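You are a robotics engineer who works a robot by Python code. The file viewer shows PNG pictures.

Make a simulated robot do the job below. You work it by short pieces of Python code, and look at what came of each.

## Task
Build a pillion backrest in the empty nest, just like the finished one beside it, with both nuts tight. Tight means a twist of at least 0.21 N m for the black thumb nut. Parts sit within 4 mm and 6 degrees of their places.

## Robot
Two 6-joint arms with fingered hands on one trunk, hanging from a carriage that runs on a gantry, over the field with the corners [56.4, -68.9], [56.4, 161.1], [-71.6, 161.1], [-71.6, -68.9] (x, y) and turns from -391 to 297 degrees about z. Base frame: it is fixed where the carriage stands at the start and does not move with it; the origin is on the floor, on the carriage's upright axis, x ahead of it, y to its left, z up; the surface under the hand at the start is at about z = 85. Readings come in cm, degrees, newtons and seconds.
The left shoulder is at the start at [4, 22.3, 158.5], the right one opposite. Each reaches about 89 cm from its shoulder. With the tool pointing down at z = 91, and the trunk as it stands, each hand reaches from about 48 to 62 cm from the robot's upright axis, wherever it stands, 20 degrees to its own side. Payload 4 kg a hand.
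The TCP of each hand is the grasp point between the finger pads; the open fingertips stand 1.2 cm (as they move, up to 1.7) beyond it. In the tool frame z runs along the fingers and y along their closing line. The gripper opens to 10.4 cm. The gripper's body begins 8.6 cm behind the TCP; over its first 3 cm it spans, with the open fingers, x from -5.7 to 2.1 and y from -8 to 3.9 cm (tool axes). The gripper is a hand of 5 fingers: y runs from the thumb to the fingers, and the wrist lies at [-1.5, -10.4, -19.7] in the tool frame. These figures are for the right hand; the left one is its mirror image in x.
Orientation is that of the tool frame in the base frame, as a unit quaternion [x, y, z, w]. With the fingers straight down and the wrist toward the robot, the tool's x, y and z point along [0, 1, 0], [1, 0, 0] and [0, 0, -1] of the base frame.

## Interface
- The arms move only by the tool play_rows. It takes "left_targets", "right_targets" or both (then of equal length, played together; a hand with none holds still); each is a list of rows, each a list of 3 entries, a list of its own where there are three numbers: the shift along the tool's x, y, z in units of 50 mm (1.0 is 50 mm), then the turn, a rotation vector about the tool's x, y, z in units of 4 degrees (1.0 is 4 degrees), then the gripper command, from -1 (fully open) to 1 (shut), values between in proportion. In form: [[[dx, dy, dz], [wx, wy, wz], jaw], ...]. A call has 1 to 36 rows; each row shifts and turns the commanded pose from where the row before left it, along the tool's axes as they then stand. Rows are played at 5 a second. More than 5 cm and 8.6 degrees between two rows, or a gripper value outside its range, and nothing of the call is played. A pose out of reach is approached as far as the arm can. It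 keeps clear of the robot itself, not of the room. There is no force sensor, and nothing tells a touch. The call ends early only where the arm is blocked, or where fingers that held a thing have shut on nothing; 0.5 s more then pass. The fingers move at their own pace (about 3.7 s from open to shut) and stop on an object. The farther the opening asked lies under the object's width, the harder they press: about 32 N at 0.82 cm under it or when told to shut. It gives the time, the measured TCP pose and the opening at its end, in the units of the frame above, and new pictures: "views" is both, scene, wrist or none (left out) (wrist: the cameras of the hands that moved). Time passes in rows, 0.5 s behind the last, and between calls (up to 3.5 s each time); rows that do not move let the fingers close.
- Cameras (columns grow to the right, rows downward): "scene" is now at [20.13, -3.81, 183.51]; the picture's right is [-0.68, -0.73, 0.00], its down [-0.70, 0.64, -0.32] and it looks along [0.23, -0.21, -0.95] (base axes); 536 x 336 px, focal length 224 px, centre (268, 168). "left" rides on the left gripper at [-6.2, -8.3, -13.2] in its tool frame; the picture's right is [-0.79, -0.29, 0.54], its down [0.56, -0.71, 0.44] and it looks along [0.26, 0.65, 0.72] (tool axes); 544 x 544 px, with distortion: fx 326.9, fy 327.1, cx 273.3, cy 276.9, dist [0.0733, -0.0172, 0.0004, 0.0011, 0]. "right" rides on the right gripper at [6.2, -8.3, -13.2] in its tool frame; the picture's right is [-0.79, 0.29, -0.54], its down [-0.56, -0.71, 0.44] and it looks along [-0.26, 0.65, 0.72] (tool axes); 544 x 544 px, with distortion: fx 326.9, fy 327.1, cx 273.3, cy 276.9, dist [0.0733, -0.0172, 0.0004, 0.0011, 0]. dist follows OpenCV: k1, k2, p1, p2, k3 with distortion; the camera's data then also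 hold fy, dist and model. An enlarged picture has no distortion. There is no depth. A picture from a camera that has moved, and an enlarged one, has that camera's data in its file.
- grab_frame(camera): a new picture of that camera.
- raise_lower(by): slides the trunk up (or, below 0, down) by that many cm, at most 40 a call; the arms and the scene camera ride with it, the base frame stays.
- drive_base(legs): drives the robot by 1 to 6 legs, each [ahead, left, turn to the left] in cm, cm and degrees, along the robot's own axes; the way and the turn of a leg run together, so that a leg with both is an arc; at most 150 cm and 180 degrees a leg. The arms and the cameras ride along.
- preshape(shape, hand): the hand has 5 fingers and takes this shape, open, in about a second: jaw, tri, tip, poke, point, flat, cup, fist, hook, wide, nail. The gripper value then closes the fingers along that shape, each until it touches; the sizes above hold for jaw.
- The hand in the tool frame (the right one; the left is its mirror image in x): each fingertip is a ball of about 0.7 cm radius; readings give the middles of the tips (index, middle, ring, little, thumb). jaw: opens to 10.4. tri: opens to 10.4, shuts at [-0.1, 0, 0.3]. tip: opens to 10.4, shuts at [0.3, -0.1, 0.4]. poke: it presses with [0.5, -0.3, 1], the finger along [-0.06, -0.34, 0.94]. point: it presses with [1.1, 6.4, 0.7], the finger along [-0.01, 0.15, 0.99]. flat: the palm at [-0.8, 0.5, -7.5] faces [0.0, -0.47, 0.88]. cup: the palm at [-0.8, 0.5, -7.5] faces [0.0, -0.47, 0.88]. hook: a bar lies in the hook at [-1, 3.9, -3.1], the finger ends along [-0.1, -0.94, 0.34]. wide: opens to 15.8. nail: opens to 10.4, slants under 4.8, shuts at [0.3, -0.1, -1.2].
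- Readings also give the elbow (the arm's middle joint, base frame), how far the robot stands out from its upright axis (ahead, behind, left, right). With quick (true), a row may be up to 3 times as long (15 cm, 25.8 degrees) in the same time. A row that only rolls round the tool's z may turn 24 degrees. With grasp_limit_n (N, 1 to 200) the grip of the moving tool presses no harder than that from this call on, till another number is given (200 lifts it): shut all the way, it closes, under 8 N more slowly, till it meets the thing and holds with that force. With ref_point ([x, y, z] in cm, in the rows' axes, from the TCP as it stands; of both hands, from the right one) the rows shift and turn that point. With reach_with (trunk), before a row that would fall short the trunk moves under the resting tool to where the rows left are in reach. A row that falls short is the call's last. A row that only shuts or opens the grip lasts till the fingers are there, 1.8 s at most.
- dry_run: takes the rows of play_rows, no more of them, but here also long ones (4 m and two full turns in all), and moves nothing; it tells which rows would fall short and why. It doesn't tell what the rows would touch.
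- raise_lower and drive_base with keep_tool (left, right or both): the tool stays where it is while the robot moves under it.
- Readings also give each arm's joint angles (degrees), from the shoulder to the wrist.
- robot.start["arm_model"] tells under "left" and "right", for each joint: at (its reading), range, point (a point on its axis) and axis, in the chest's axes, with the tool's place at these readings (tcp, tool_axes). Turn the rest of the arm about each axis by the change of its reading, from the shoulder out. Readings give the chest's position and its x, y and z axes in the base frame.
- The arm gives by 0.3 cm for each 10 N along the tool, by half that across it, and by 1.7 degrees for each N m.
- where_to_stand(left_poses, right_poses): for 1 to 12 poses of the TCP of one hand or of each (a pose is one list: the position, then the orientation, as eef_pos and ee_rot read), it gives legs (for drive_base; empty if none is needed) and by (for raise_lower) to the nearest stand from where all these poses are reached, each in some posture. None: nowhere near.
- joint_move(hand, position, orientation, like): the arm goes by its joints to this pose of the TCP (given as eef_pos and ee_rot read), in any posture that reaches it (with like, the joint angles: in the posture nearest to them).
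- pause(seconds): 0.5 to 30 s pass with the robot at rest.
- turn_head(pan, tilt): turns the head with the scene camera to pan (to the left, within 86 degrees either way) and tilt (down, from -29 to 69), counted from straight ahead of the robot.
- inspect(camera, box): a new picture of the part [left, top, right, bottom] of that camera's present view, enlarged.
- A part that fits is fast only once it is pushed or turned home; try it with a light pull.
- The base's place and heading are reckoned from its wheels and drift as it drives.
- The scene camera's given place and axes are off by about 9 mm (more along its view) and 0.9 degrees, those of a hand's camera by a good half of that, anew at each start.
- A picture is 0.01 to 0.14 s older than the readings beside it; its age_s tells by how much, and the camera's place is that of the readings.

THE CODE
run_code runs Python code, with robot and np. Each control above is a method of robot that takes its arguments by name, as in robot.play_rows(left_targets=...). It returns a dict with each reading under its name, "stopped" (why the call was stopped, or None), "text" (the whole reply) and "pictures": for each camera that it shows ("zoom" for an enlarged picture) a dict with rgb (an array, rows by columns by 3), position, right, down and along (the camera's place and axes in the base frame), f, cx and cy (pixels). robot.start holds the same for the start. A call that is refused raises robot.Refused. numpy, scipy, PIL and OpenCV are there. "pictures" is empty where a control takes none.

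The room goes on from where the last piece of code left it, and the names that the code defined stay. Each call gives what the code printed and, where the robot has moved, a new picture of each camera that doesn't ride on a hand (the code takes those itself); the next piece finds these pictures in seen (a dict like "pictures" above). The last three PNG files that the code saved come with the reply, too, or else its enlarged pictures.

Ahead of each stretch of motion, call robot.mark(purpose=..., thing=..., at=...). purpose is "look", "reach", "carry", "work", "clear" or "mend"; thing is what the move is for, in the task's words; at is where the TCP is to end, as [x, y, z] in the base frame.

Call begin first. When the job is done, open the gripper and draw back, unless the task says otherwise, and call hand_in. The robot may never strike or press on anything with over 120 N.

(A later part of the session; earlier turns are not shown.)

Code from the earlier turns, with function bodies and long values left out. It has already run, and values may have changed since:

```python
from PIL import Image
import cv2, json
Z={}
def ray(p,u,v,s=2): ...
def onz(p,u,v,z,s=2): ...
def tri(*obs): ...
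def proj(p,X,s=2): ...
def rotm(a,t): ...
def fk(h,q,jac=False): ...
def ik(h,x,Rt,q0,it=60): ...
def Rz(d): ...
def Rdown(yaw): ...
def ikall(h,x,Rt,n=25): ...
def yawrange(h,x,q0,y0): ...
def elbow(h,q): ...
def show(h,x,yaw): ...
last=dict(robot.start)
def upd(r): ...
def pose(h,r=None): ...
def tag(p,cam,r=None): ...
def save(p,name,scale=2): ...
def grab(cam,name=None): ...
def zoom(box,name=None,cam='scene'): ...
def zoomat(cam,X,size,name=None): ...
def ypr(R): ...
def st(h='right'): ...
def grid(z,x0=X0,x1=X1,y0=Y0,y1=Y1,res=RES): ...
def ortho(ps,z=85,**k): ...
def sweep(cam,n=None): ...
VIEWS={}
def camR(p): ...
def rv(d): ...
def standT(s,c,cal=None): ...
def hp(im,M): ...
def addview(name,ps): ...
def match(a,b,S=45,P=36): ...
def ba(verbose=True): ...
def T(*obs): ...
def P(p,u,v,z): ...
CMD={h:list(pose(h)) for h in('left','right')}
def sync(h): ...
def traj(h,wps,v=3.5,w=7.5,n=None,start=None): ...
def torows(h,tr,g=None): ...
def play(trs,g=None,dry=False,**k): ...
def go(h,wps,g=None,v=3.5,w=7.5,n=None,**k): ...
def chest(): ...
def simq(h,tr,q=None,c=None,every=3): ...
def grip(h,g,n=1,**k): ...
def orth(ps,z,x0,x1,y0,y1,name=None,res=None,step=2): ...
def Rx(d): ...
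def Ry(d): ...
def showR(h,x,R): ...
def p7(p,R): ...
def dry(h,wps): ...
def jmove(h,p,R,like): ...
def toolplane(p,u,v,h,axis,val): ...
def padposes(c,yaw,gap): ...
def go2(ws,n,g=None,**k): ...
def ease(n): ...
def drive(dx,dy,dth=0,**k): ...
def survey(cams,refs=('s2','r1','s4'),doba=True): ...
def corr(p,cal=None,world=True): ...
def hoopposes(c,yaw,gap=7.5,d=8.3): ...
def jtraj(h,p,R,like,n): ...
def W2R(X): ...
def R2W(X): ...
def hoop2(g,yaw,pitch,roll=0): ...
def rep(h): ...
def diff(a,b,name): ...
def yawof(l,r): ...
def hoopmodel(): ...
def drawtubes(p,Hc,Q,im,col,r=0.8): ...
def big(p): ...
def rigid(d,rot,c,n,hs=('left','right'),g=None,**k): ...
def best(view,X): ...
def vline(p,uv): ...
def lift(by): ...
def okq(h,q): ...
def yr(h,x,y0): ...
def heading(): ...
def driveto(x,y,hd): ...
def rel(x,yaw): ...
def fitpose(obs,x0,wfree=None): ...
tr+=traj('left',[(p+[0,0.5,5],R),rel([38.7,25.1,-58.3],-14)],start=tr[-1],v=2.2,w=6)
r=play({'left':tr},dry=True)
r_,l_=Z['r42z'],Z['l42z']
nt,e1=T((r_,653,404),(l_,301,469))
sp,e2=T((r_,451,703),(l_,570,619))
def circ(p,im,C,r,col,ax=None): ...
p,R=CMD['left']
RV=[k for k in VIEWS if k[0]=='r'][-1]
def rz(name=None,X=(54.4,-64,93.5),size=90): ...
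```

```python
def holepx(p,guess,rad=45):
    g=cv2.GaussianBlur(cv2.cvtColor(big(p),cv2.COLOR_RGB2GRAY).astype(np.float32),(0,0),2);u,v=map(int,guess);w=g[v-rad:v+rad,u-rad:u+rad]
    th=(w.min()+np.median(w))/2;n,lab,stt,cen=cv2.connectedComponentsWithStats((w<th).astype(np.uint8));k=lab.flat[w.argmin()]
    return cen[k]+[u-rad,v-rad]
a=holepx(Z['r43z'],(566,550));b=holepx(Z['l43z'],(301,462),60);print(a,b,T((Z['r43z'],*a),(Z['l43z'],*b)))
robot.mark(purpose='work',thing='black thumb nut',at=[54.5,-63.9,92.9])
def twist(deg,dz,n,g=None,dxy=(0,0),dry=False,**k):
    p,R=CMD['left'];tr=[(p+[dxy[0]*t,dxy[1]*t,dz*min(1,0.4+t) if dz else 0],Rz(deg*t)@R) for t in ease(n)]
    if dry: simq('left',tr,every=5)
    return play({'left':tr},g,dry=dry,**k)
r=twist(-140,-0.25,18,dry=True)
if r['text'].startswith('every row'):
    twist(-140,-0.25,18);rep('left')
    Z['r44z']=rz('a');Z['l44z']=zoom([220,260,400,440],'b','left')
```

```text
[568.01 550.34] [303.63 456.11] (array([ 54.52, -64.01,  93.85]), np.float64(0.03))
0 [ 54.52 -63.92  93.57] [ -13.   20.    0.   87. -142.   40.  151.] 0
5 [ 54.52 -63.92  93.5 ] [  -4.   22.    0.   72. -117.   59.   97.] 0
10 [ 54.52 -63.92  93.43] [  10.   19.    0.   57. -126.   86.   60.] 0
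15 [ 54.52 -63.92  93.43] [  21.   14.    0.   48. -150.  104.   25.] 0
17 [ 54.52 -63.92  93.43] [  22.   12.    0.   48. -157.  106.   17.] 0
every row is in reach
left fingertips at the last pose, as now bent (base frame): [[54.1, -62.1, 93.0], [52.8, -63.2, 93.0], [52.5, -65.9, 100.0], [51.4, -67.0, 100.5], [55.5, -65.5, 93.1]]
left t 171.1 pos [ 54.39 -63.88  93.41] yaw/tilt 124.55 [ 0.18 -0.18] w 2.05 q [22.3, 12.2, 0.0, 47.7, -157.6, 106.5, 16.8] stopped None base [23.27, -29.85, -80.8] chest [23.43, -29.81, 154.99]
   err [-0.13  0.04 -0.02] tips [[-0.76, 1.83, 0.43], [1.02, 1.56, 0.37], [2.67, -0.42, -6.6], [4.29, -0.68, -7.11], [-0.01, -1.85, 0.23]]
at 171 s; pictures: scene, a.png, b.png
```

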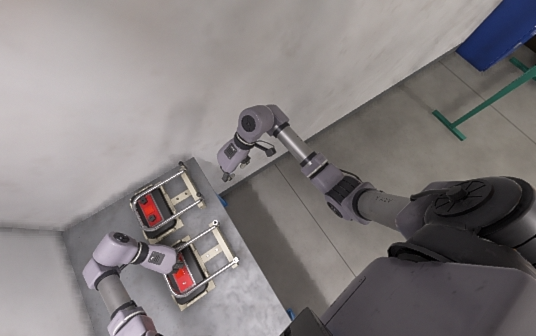

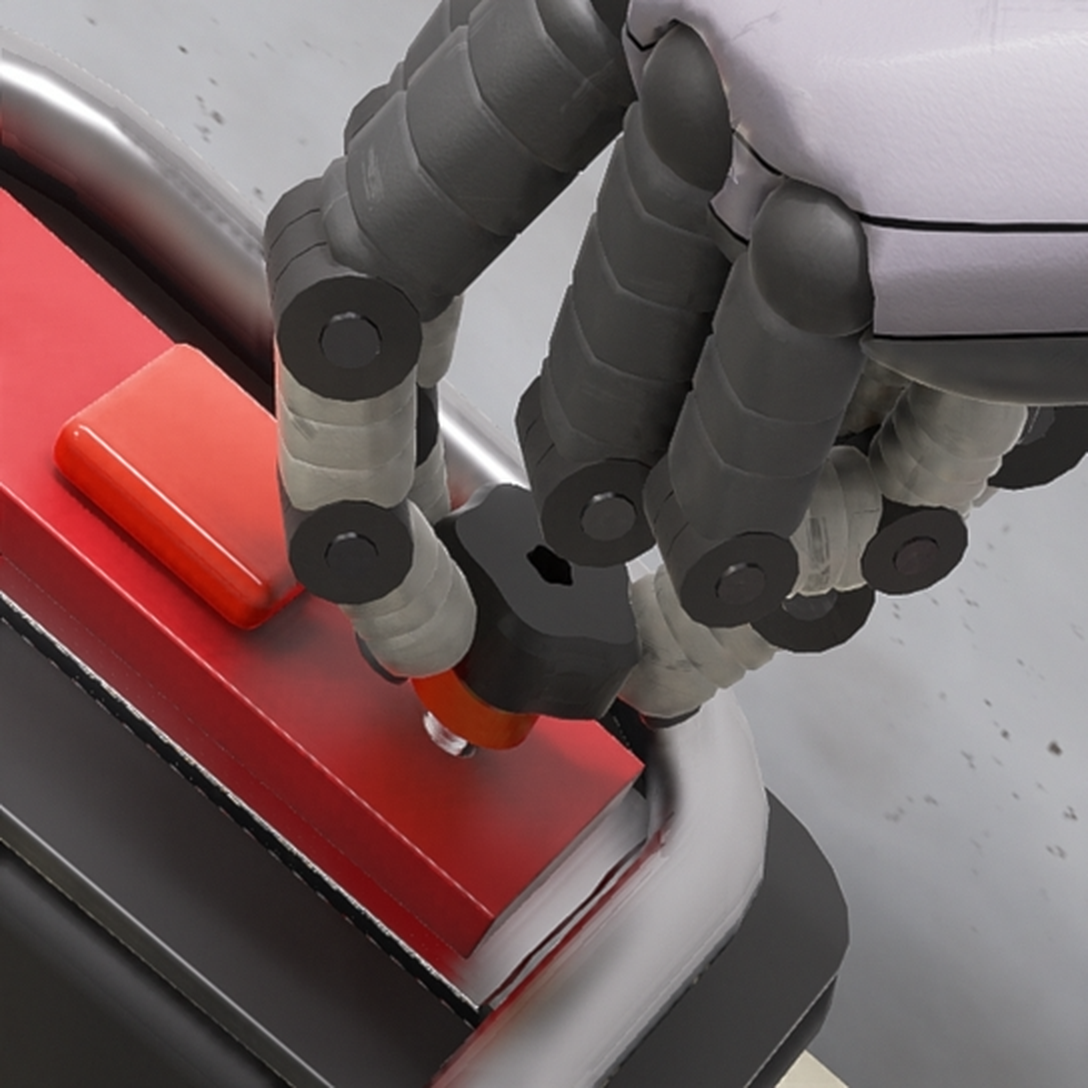

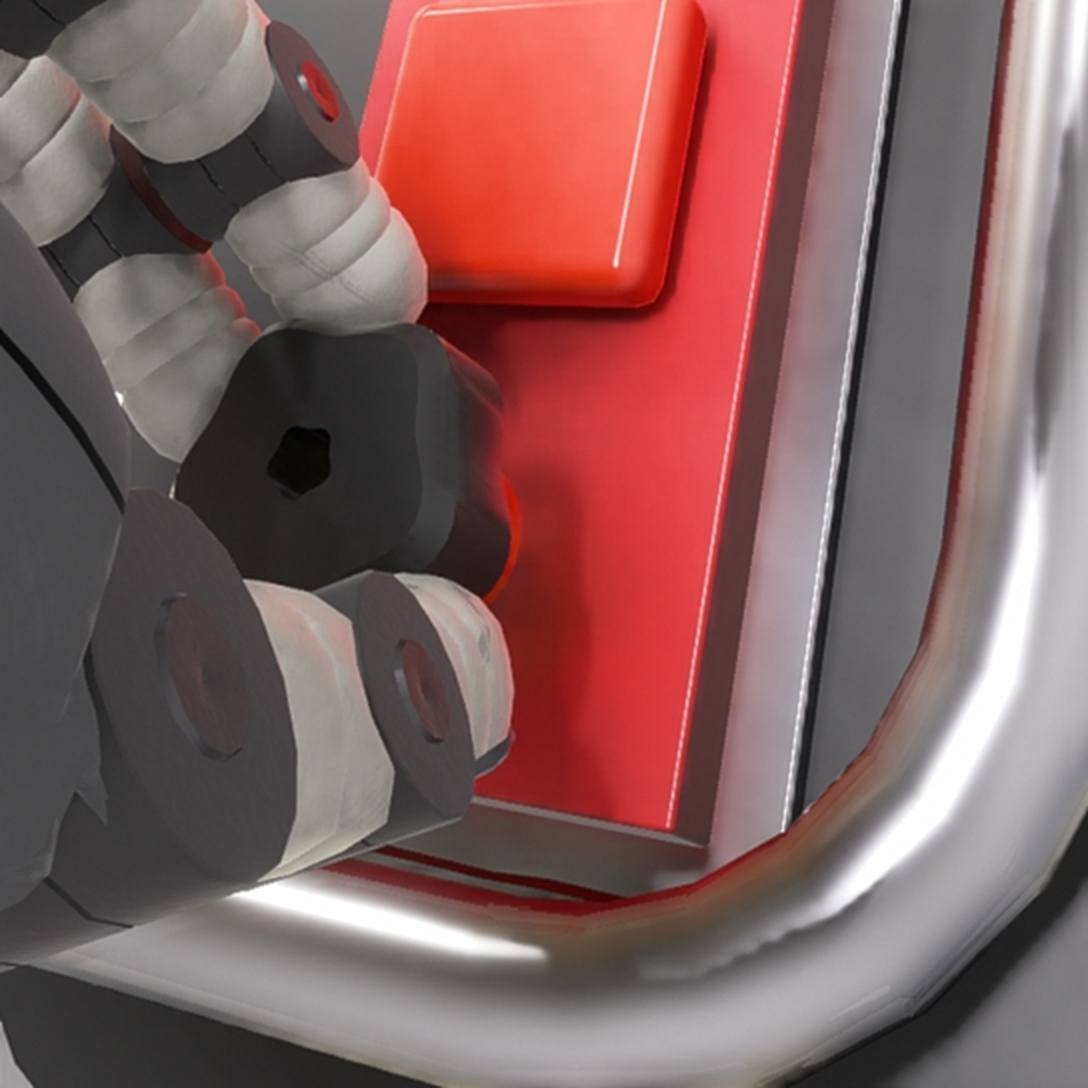

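```python
GO=0.24
def back(deg,n=10,dz=0,dxy=(0,0)):
    p,R=CMD['left'];tr=[(p,R)]+[(p+np.array([dxy[0],dxy[1],dz])*t,Rz(deg*t)@R) for t in ease(n)]
    return play({'left':tr},GO)
def nutz(p,uv,xy=(54.53,-63.91)):
    o,d=ray(corr(p),*uv);t=(np.array(xy)-o[:2])@d[:2]/(d[:2]@d[:2]);return o+t*d
print(nutz(Z['r43z'],holepx(Z['r43z'],(566,550))),nutz(Z['r44z'],holepx(Z['r44z'],(550,566),30)))
back(140);rep('left')
Z['r45z']=rz('a');Z['l45z']=zoom([220,260,400,440],'b','left')
```

```text
[ 54.54 -63.98  93.81] [ 54.53 -63.91  93.49]
left t 174.7 pos [ 54.64 -64.09  93.5 ] yaw/tilt -95.04 [-0.11  0.01] w 3.95 q [-13.4, 19.8, 0.0, 87.7, -145.7, 39.2, 156.8] stopped None base [23.27, -29.85, -80.8] chest [23.43, -29.82, 154.99]
   err [ 0.12 -0.17  0.07] tips [[-0.77, 2.67, 0.44], [1.0, 2.69, 0.36], [2.6, -0.63, -5.56], [4.18, -0.98, -6.15], [0.01, -2.84, 0.32]]
at 175 s; pictures: scene, a.png, b.png
```

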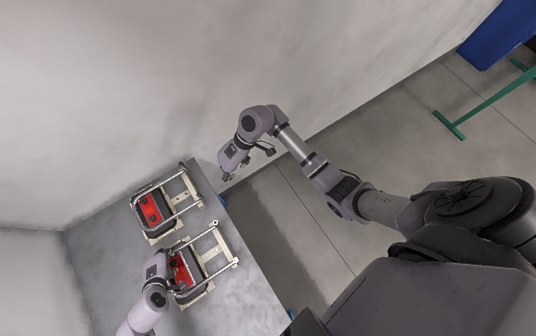

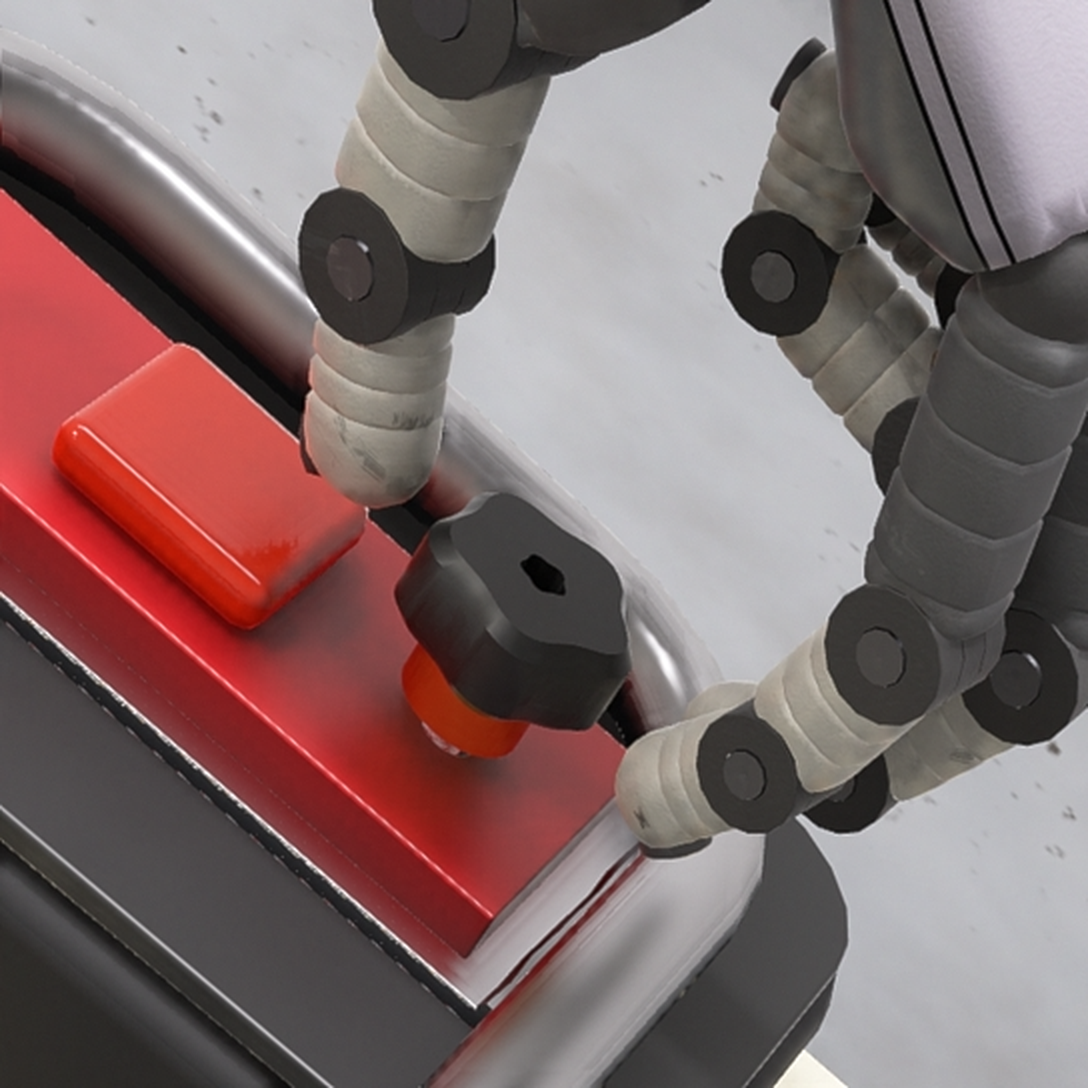

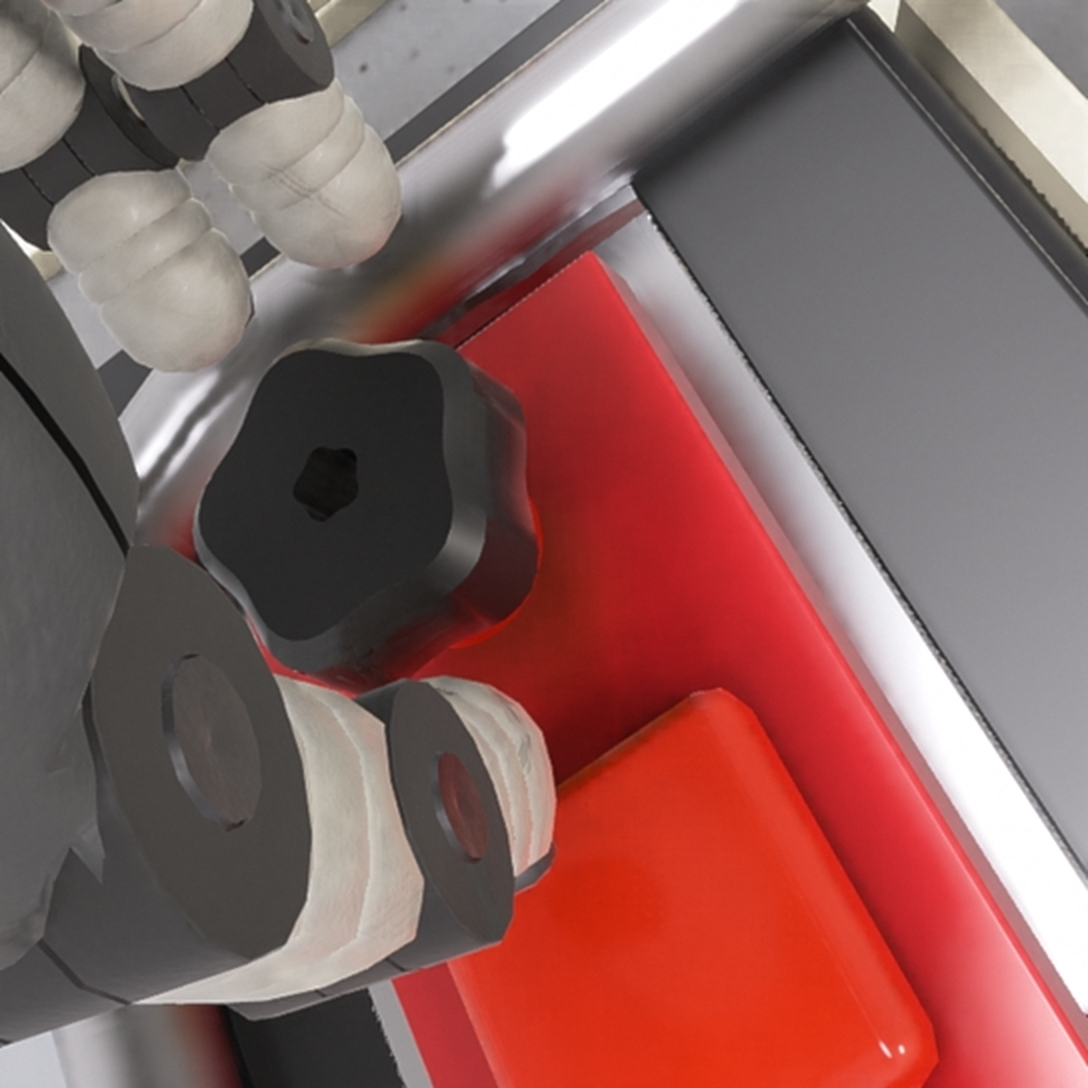

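```python
def rbox(X,size=90):
    g=upd(robot.grab_frame(camera='right'))['pictures']['right'];u,v=proj(g,X,1)[0];return [round(u)-size//2,round(v)-size//2,round(u)+size//2,round(v)+size//2]
BOX=rbox([54.4,-64,93.5]);REF=zoom(BOX,None,'right');REF['view']=RV
def shift(a,b,roi):
    x0,y0,x1,y1=roi;f=lambda p:cv2.cvtColor(big(p),cv2.COLOR_RGB2GRAY)[y0:y1,x0:x1].astype(np.float32)
    A_,B_=f(a),f(b);return np.array(cv2.phaseCorrelate(A_,B_,cv2.createHanningWindow(A_.shape[::-1],cv2.CV_32F))[0])
ROI=(20,640,420,1080);HP=holepx(REF,(542,573));XY=(54.53,-63.91)
def measure(name=None):
    global HP
    p=zoom(BOX,name,'right');s=shift(REF,p,ROI);HP=holepx(p,HP,40);print('   nut px',HP-s,'shift',s,'top',nutz(REF,HP-s,XY));return p
measure()
def stroke(dz0=0,dxy=(0,0),press=0.15,lim=10,deg=-140,n=14):
    p,R=CMD['left'];p=p+[dxy[0],dxy[1],dz0]
    pre=[(p,R)]*(3 if abs(dz0)>0.1 else 2);gs=[GO]*(len(pre)-2)+[1,1]
    tr=pre+[(p-[0,0,press*min(1,0.6+t)],Rz(deg*t)@R) for t in ease(n)]
    return play({'left':tr},gs+[1]*n,grasp_limit_n=lim)
stroke(-0.35,(-0.04,0.06));rep('left');Z['l46z']=zoom([220,260,400,440],None,'left');diff(Z['l44z'],Z['l46z'],'b');measure()
back(140,dz=0.1);measure('a');Z['l47z']=zoom([220,260,400,440],None,'left');diff(Z['l45z'],Z['l47z'],'c')
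```

```text
nut px [543.48 574.94] shift [ 0.03 -0.01] top [ 54.53 -63.91  93.34]
left t 179.3 pos [ 54.65 -63.84  93.06] yaw/tilt 124.44 [0.33 0.1 ] w 1.99 q [22.7, 12.1, 0.0, 46.2, -157.8, 105.7, 16.2] stopped None base [23.27, -29.85, -80.8] chest [23.46, -29.82, 154.98]
   err [0.17 0.02 0.13] tips [[-0.66, 1.71, 0.4], [1.02, 1.61, 0.38], [2.72, -0.55, -6.57], [4.29, -0.68, -7.05], [-0.02, -1.78, 0.31]]
   nut px [502.89 548.86] shift [37.49 37.35] top [ 54.45 -63.35  93.28]
   nut px [538.92 574.55] shift [5.42 5.41] top [ 54.52 -63.86  93.31]
at 183 s; pictures: scene, b.png, a.png, c.png
```

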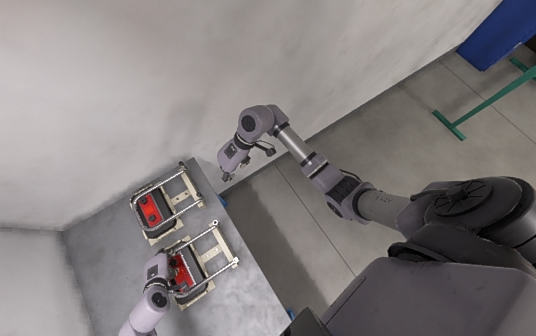

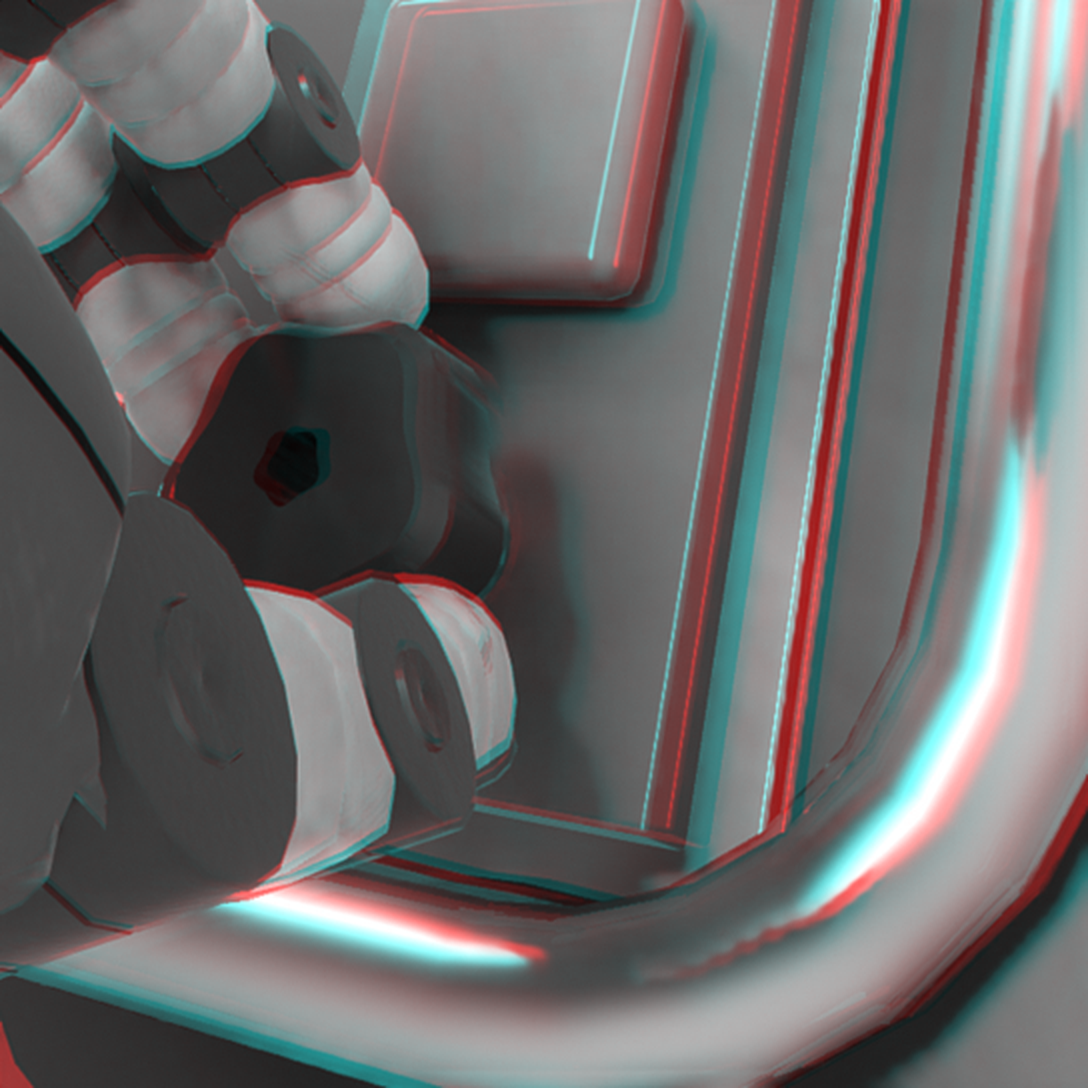

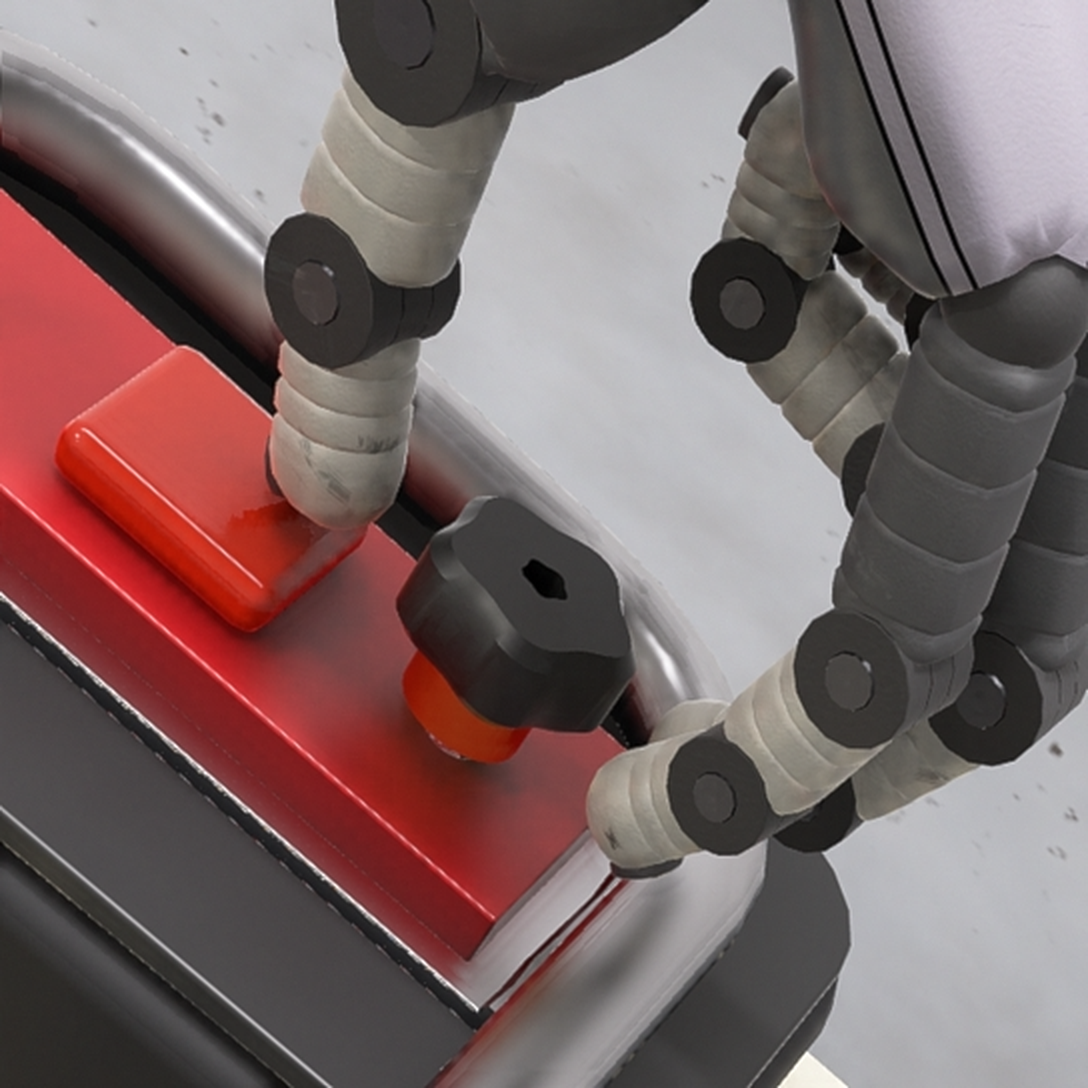

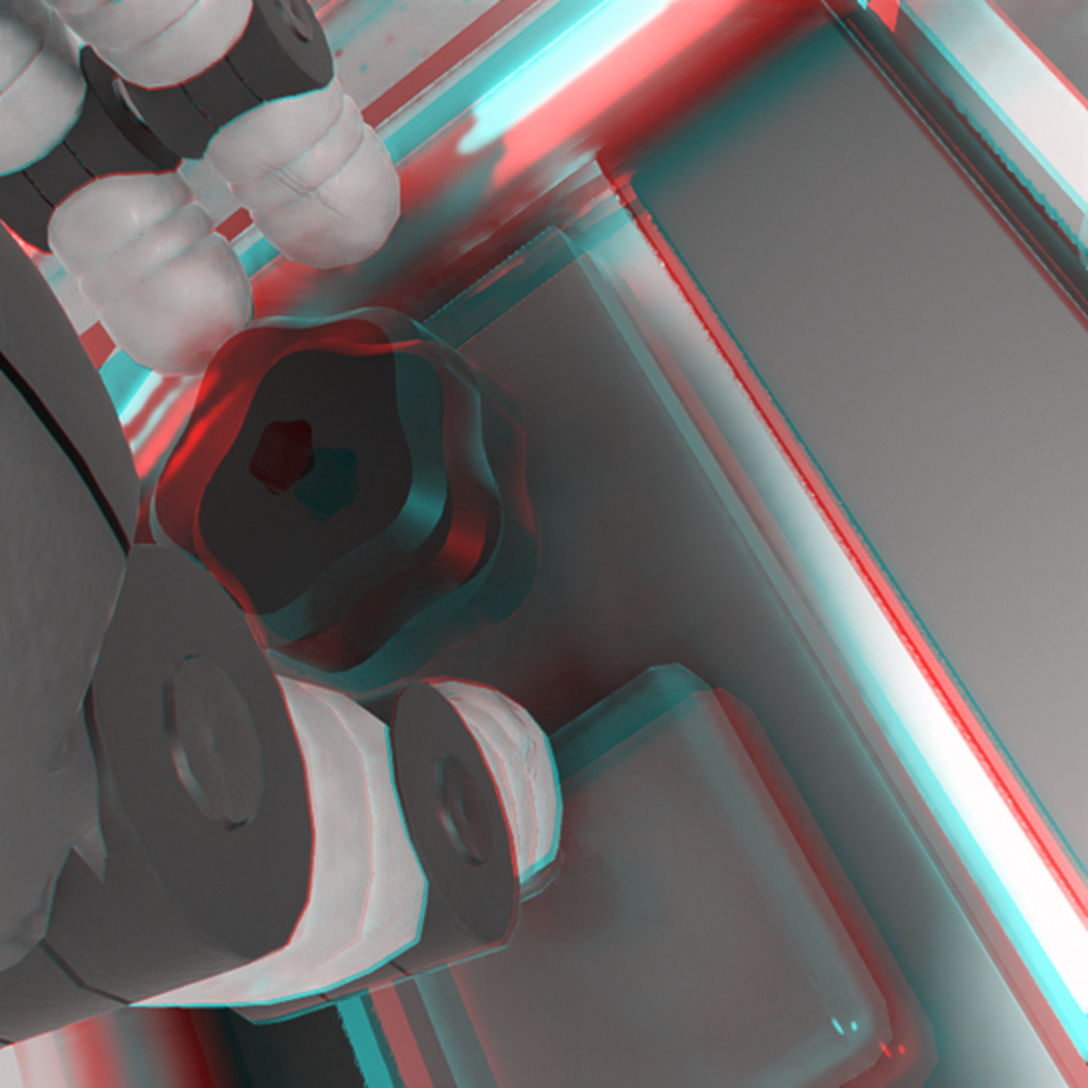

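```python
def shift(a,b,roi):
    x0,y0,x1,y1=roi
    def f(p):
        g=cv2.GaussianBlur(np.log(big(p)[...,0].astype(np.float32)+20),(0,0),1.5);return np.hypot(cv2.Sobel(g,cv2.CV_32F,1,0),cv2.Sobel(g,cv2.CV_32F,0,1))
    c=cv2.matchTemplate(f(b)[y0-20:y1+20,x0-20:x1+20],f(a)[y0:y1,x0:x1],cv2.TM_CCOEFF_NORMED);_,mx,_,(u,v)=cv2.minMaxLoc(c)
    if 0<u<40 and 0<v<40: u,v=u+0.5*(c[v,u-1]-c[v,u+1])/(c[v,u-1]-2*mx+c[v,u+1]),v+0.5*(c[v-1,u]-c[v+1,u])/(c[v-1,u]-2*mx+c[v+1,u])
    return np.array([u-20,v-20])
ROI=(400,890,560,1000)
def lobephase(p,X):
    # azimuth (mod 72) of the corners of the nut's five-sided hole
    a=np.radians(np.arange(0,360,2.));r=np.linspace(0.1,0.45,15);G=np.array(X)+np.stack([r[:,None]*np.cos(a),r[:,None]*np.sin(a),0*r[:,None]*a],-1)
    uv=proj(corr(p),G.reshape(-1,3),1).reshape(len(r),len(a),2).astype(np.float32);g=cv2.remap(cv2.cvtColor(p['rgb'],cv2.COLOR_RGB2GRAY).astype(np.float32),uv[...,0],uv[...,1],cv2.INTER_LINEAR)
    g=np.clip((g[-1].mean()-g)/(0.6*(g[-1].mean()-g[0].mean())),0,1);c=(g.sum(0)*np.exp(5j*a)).sum();return np.degrees(np.angle(c))/5
LP=np.array([285,458.])
def inhand(name=None,zt=93.3):
    global LP
    p=zoom([220,260,400,440],name,'left');LP=holepx(p,LP,75);X=P(p,*LP,zt);ph=lobephase(p,X);y=ypr(pose('left')[1])[0]
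    print('   in hand px',LP,'lobe-hand',round((ph-y+36)%72-36,1),'lobe',round(ph,1),'yaw err',round((y-ypr(CMD['left'][1])[0]+180)%360-180,2));return (ph-y+36)%72-36
measure();inhand()
def stroke(deg,pre_deg=0,dz0=0,dxy=(0,0),press=0.1,lim=10,n=14):
    p,R=CMD['left'];p=p+[dxy[0],dxy[1],dz0];R=Rz(pre_deg)@R
    pre=[(p,R)]*(3 if abs(dz0)>0.1 or pre_deg else 2);gs=[GO]*(len(pre)-2)+[1,1]
    tr=pre+[(p-[0,0,press*min(1,0.6+t)],Rz(deg*t)@R) for t in ease(n)]
    return play({'left':tr},gs+[1]*n,grasp_limit_n=lim)
stroke(-147,pre_deg=5);rep('left');inhand()
back(144+3,dz=0.07);st('left');measure('a');inhand('b')
```

```text
nut px [541.95 577.27] shift [2.41 2.65] top [ 54.53 -63.91  93.3 ]
   in hand px [283.87 453.53] lobe-hand 6.3 lobe -16.9 yaw err 0.0
left t 187.7 pos [ 54.5  -63.95  92.98] yaw/tilt 122.63 [-0.11 -0.03] w 1.88 q [22.5, 11.8, 0.0, 46.8, -159.0, 105.9, 14.8] stopped None base [23.27, -29.85, -80.8] chest [23.45, -29.82, 154.98]
   err [ 0.02 -0.09  0.05] tips [[-0.75, 1.73, 0.42], [0.98, 1.39, 0.42], [2.71, -0.35, -6.62], [4.3, -0.69, -7.08], [-0.12, -1.89, 0.28]]
   in hand px [297.62 454.12] lobe-hand 3.5 lobe -17.8 yaw err -0.1
left t 191.4 pos [ 54.46 -63.97  92.99] yaw/tilt -90.23 [-0.11  0.23] w 3.99 q [-13.9, 18.7, 0.0, 88.5, -151.5, 38.5, 164.7] stopped None base [23.27, -29.85, -80.8] chest [23.44, -29.81, 154.99]
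   nut px [540.19 579.66] shift [0.06 0.52] top [ 54.53 -63.91  93.26]
   in hand px [280.61 460.08] lobe-hand 1.5 lobe -16.7 yaw err 0.04
at 191 s; pictures: scene, a.png, b.png
```

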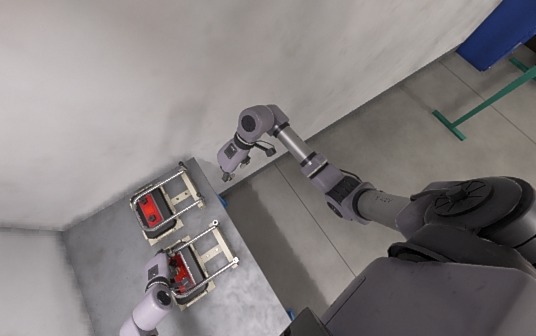

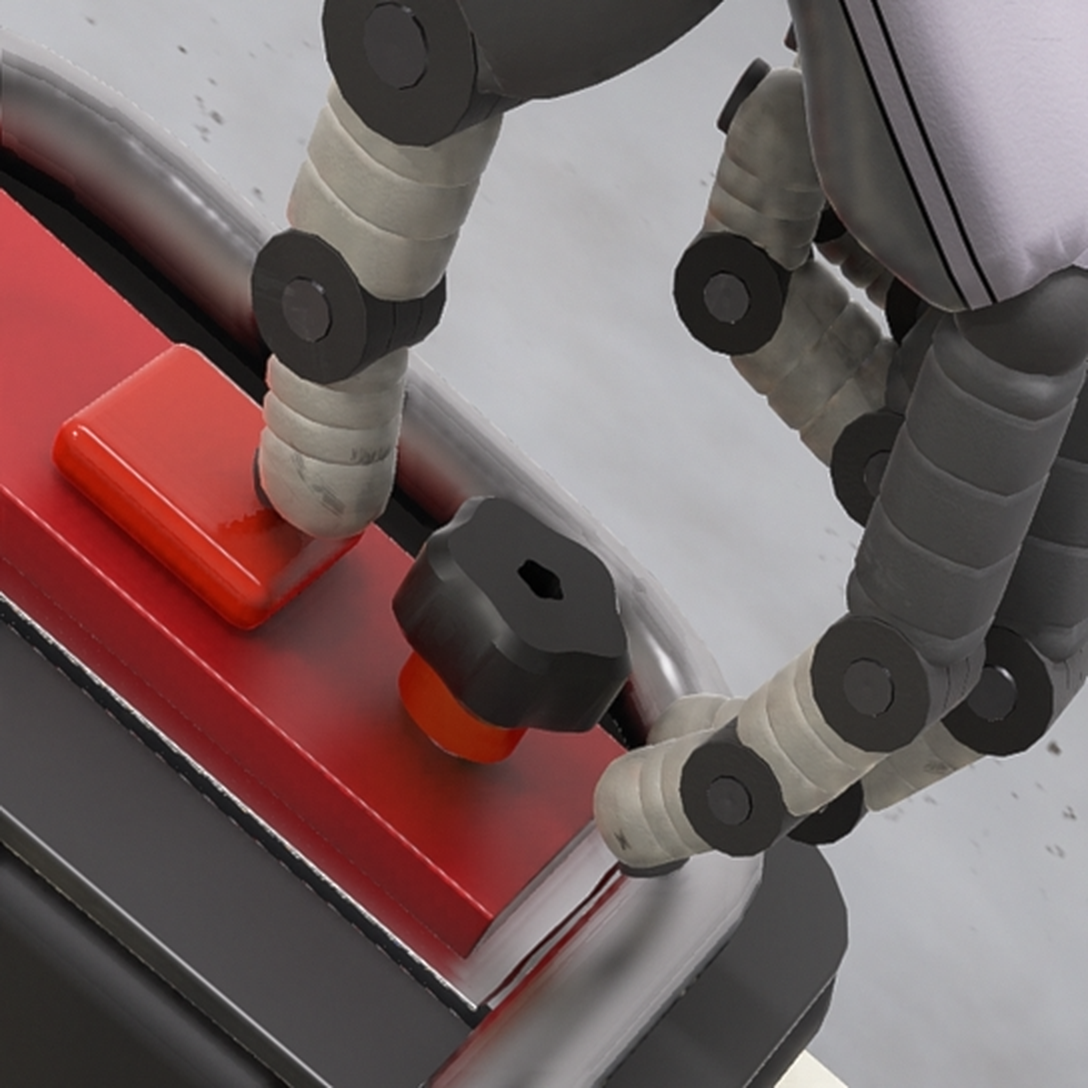

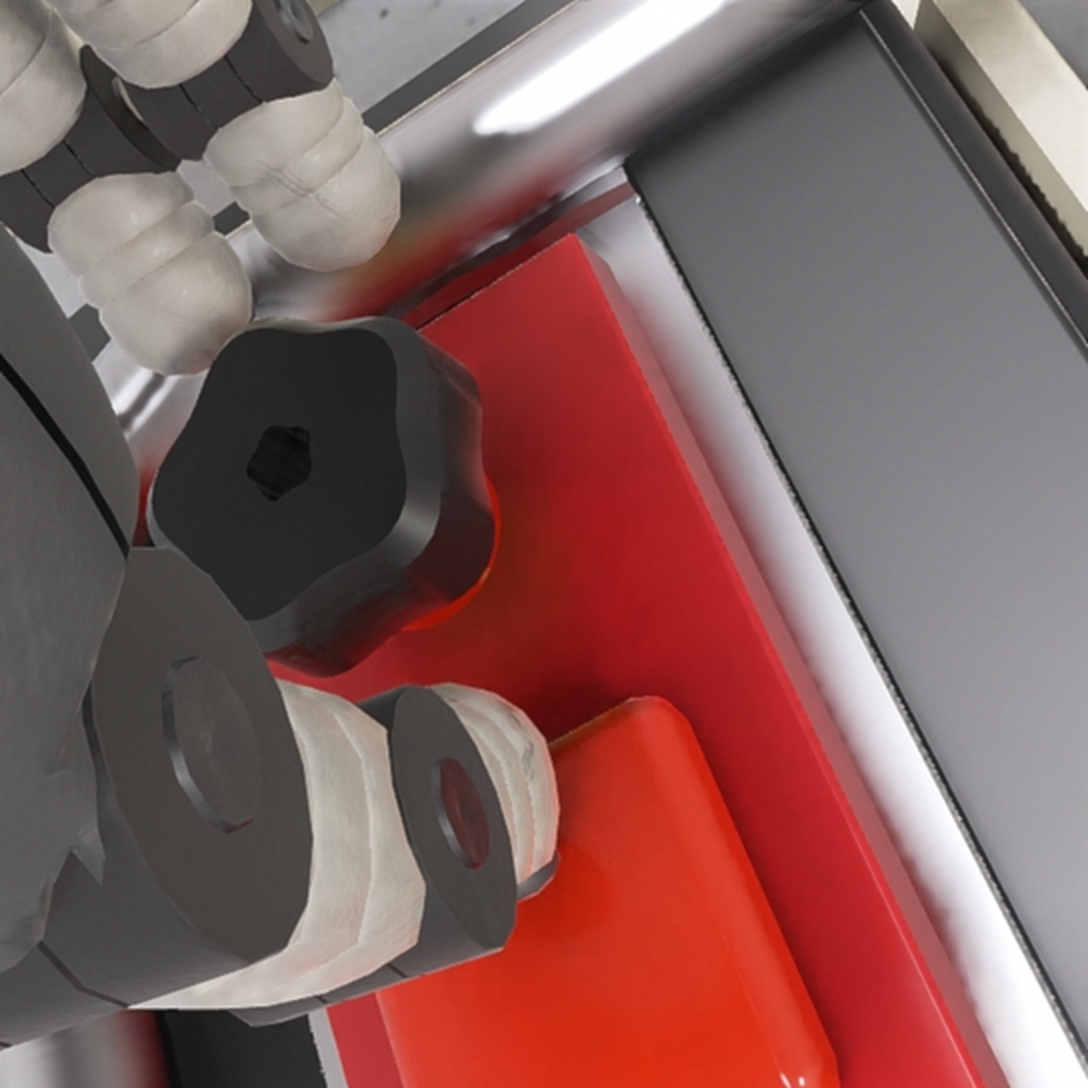

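```python
def cycle(n,deg=146):
    for i in range(n):
        stroke(-deg);rep('left');lag=inhand('b',ZN[0])
        if abs(lag)>8 or last['stopped']: return False
        back(deg,dz=0.06);measure('a');lag=inhand('c',ZN[0]);ZN[0]-=0.04
        if abs(lag)>8 or last['stopped']: return False
    return True
ZN=[93.22];print(cycle(2))
```

```text
left t 196.2 pos [ 54.55 -63.96  92.94] yaw/tilt 123.72 [0.19 0.18] w 2.15 q [22.8, 12.0, 0.0, 46.0, -158.2, 105.5, 15.3] stopped None base [23.27, -29.85, -80.8] chest [23.44, -29.82, 154.99]
   err [ 0.07 -0.1   0.04] tips [[-0.7, 1.67, 0.34], [1.03, 1.58, 0.37], [2.74, -0.5, -6.52], [4.3, -0.64, -7.09], [0.03, -2.01, 0.28]]
   in hand px [292.05 456.34] lobe-hand 7.3 lobe -12.9 yaw err -0.01
   nut px [538.75 582.06] shift [0.13 0.78] top [ 54.53 -63.91  93.22]
   in hand px [279.11 454.54] lobe-hand 6.3 lobe -11.5 yaw err 0.5
left t 204.4 pos [ 54.68 -63.86  92.86] yaw/tilt 124.19 [-0.07  0.22] w 1.72 q [22.6, 12.2, 0.0, 46.2, -157.8, 105.3, 15.6] stopped None base [23.27, -29.85, -80.8] chest [23.47, -29.82, 154.99]
   err [ 0.2 -0.  -0. ] tips [[-0.69, 1.6, 0.32], [1.03, 1.72, 0.31], [2.7, -0.44, -6.58], [4.34, -0.7, -7.02], [0.14, -1.97, 0.32]]
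   in hand px [271.78 464.35] lobe-hand 4.3 lobe -15.5 yaw err 0.46
   nut px [538.03 584.88] shift [1.58 2.41] top [ 54.53 -63.92  93.19]
   in hand px [284.72 443.01] lobe-hand 1.6 lobe -16.5 yaw err 0.16
True
at 208 s; pictures: scene, b.png, a.png, c.png
```

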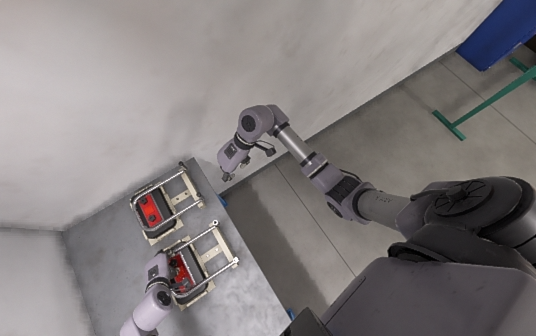

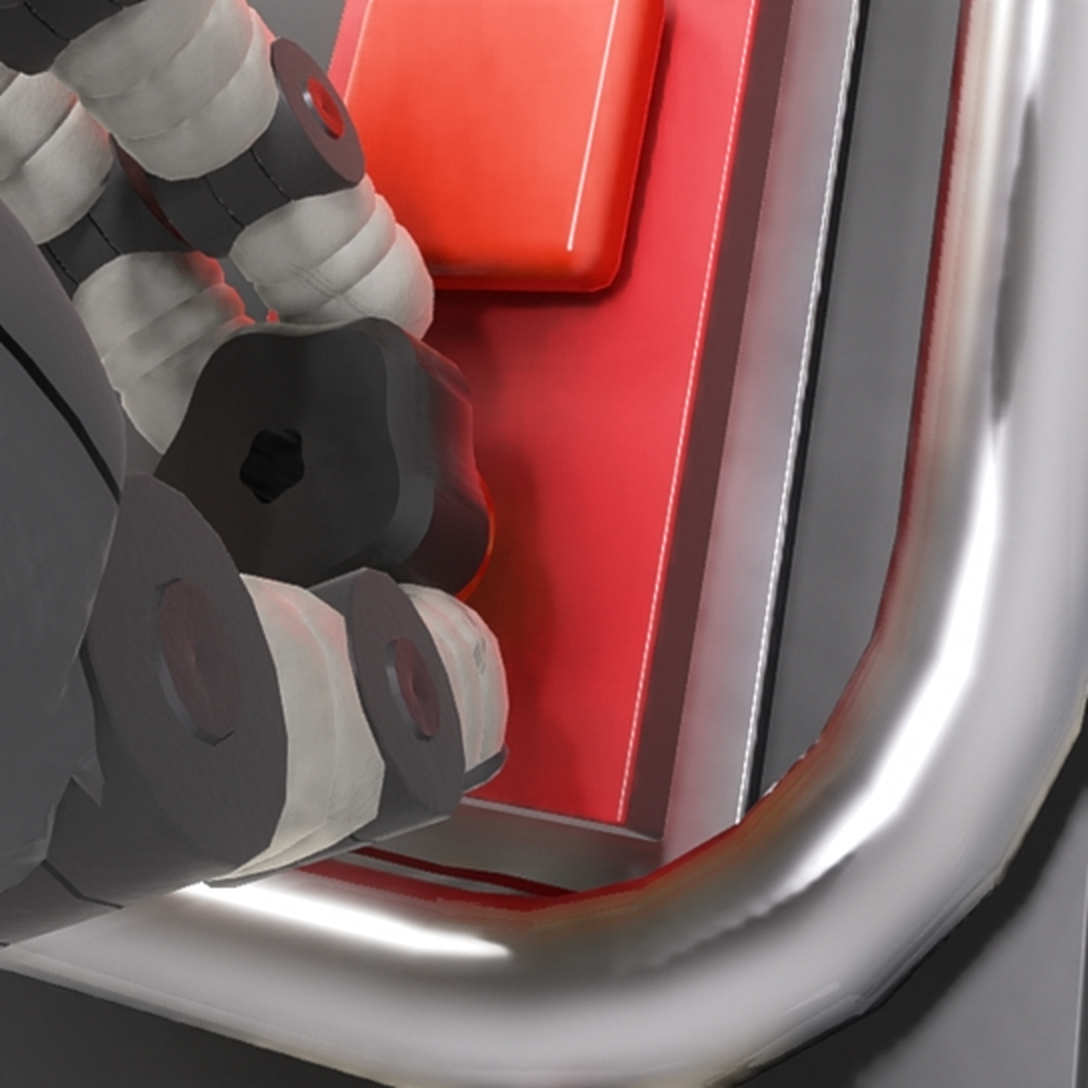

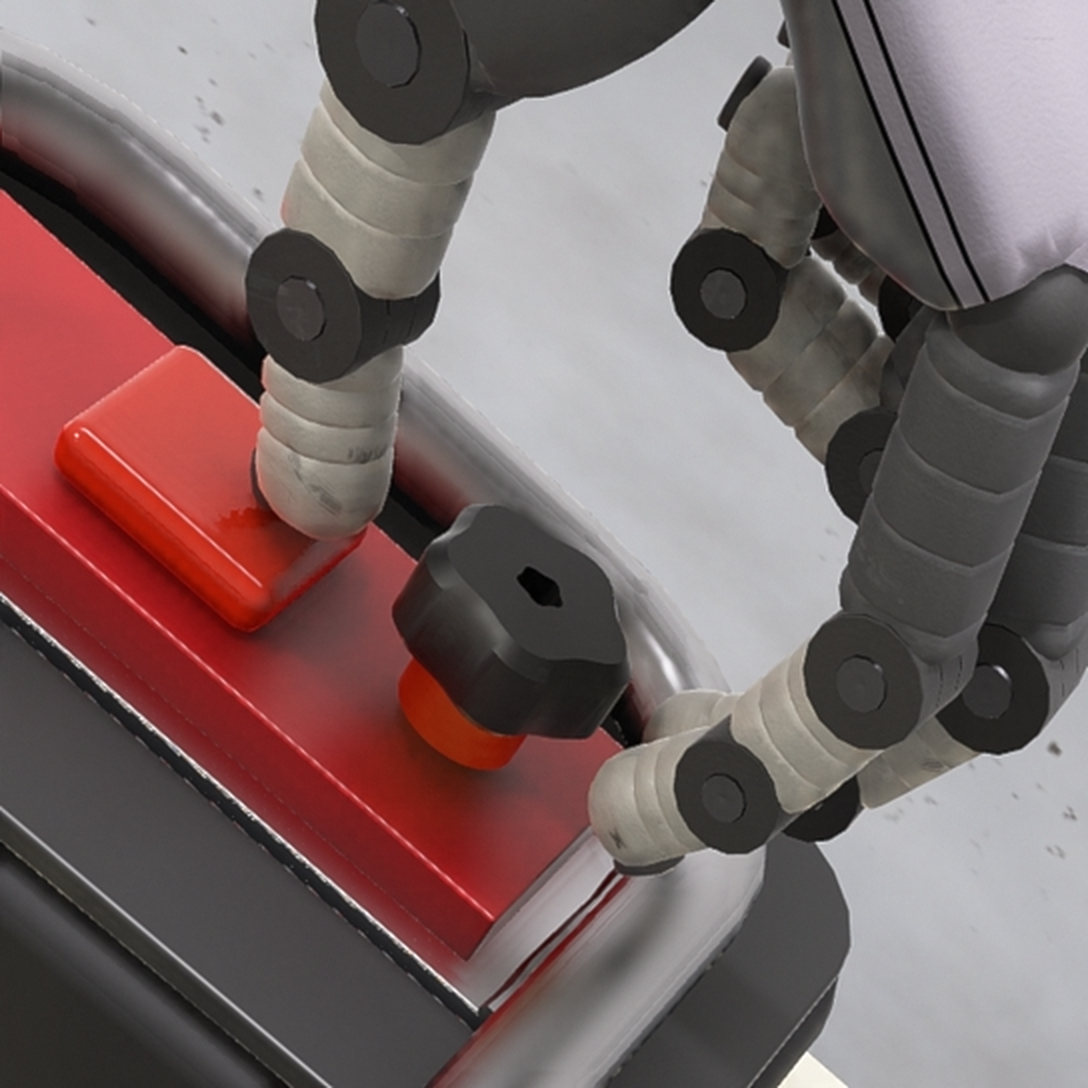

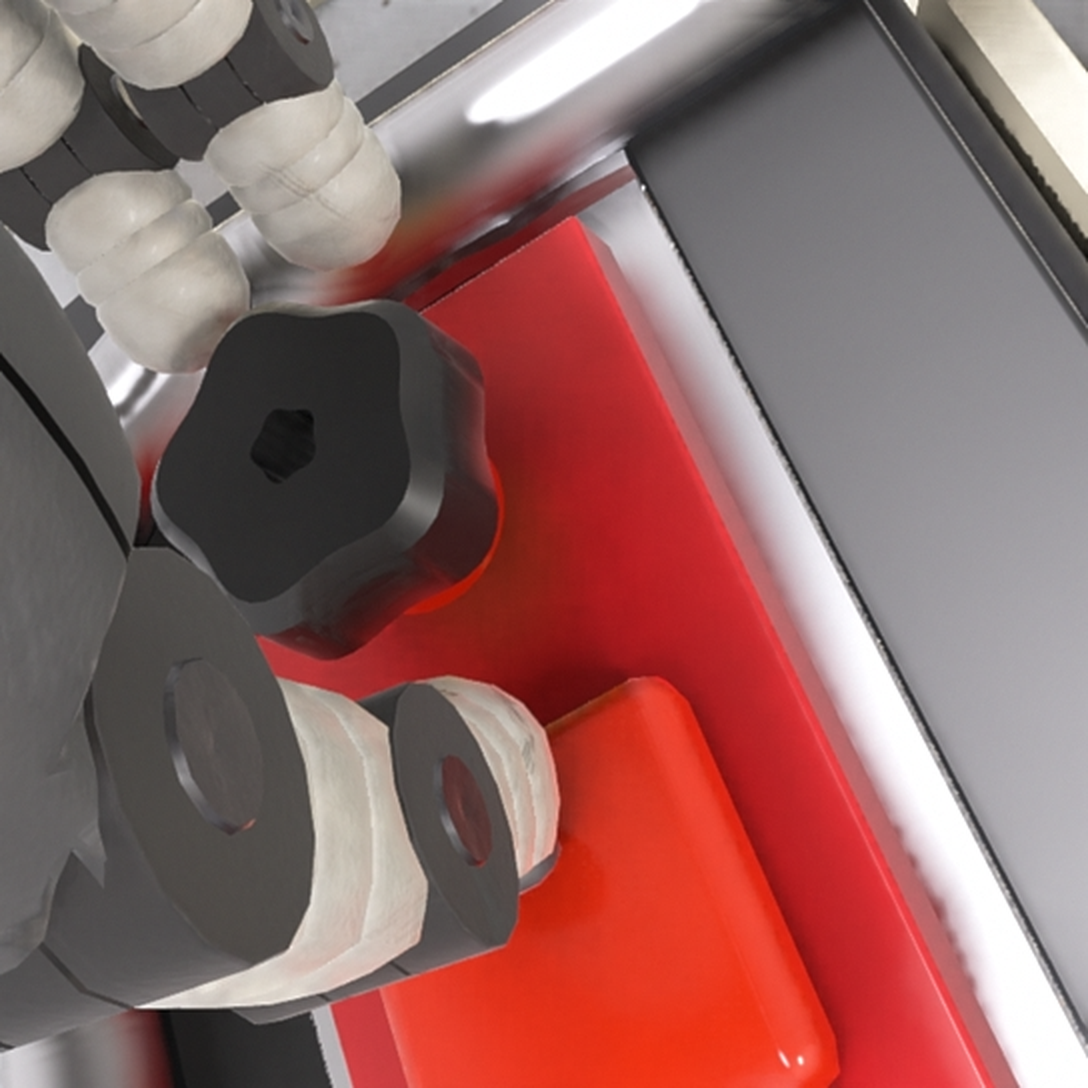

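```python
print('plate top',T((Z['r42z'],600,815),(Z['l42z'],723,368)))
print(cycle(1))
```

```text
plate top (array([ 52.16, -65.56,  93.16]), np.float64(0.95))
left t 212.8 pos [ 54.61 -64.01  92.86] yaw/tilt 123.72 [0.22 0.07] w 2.2 q [22.9, 12.0, 0.0, 45.7, -158.3, 105.4, 15.3] stopped None base [23.27, -29.85, -80.8] chest [23.47, -29.82, 154.99]
   err [ 0.13 -0.15  0.04] tips [[-0.65, 1.63, 0.29], [1.04, 1.55, 0.38], [2.7, -0.39, -6.49], [4.27, -0.75, -7.03], [0.0, -1.93, 0.36]]
   in hand px [284.13 461.78] lobe-hand 4.6 lobe -15.7 yaw err -0.01
   nut px [536.74 587.35] shift [1.89 2.61] top [ 54.53 -63.92  93.15]
   in hand px [287.62 448.37] lobe-hand 4.3 lobe -13.5 yaw err 0.5
True
at 216 s; pictures: scene, b.png, a.png, c.png
```

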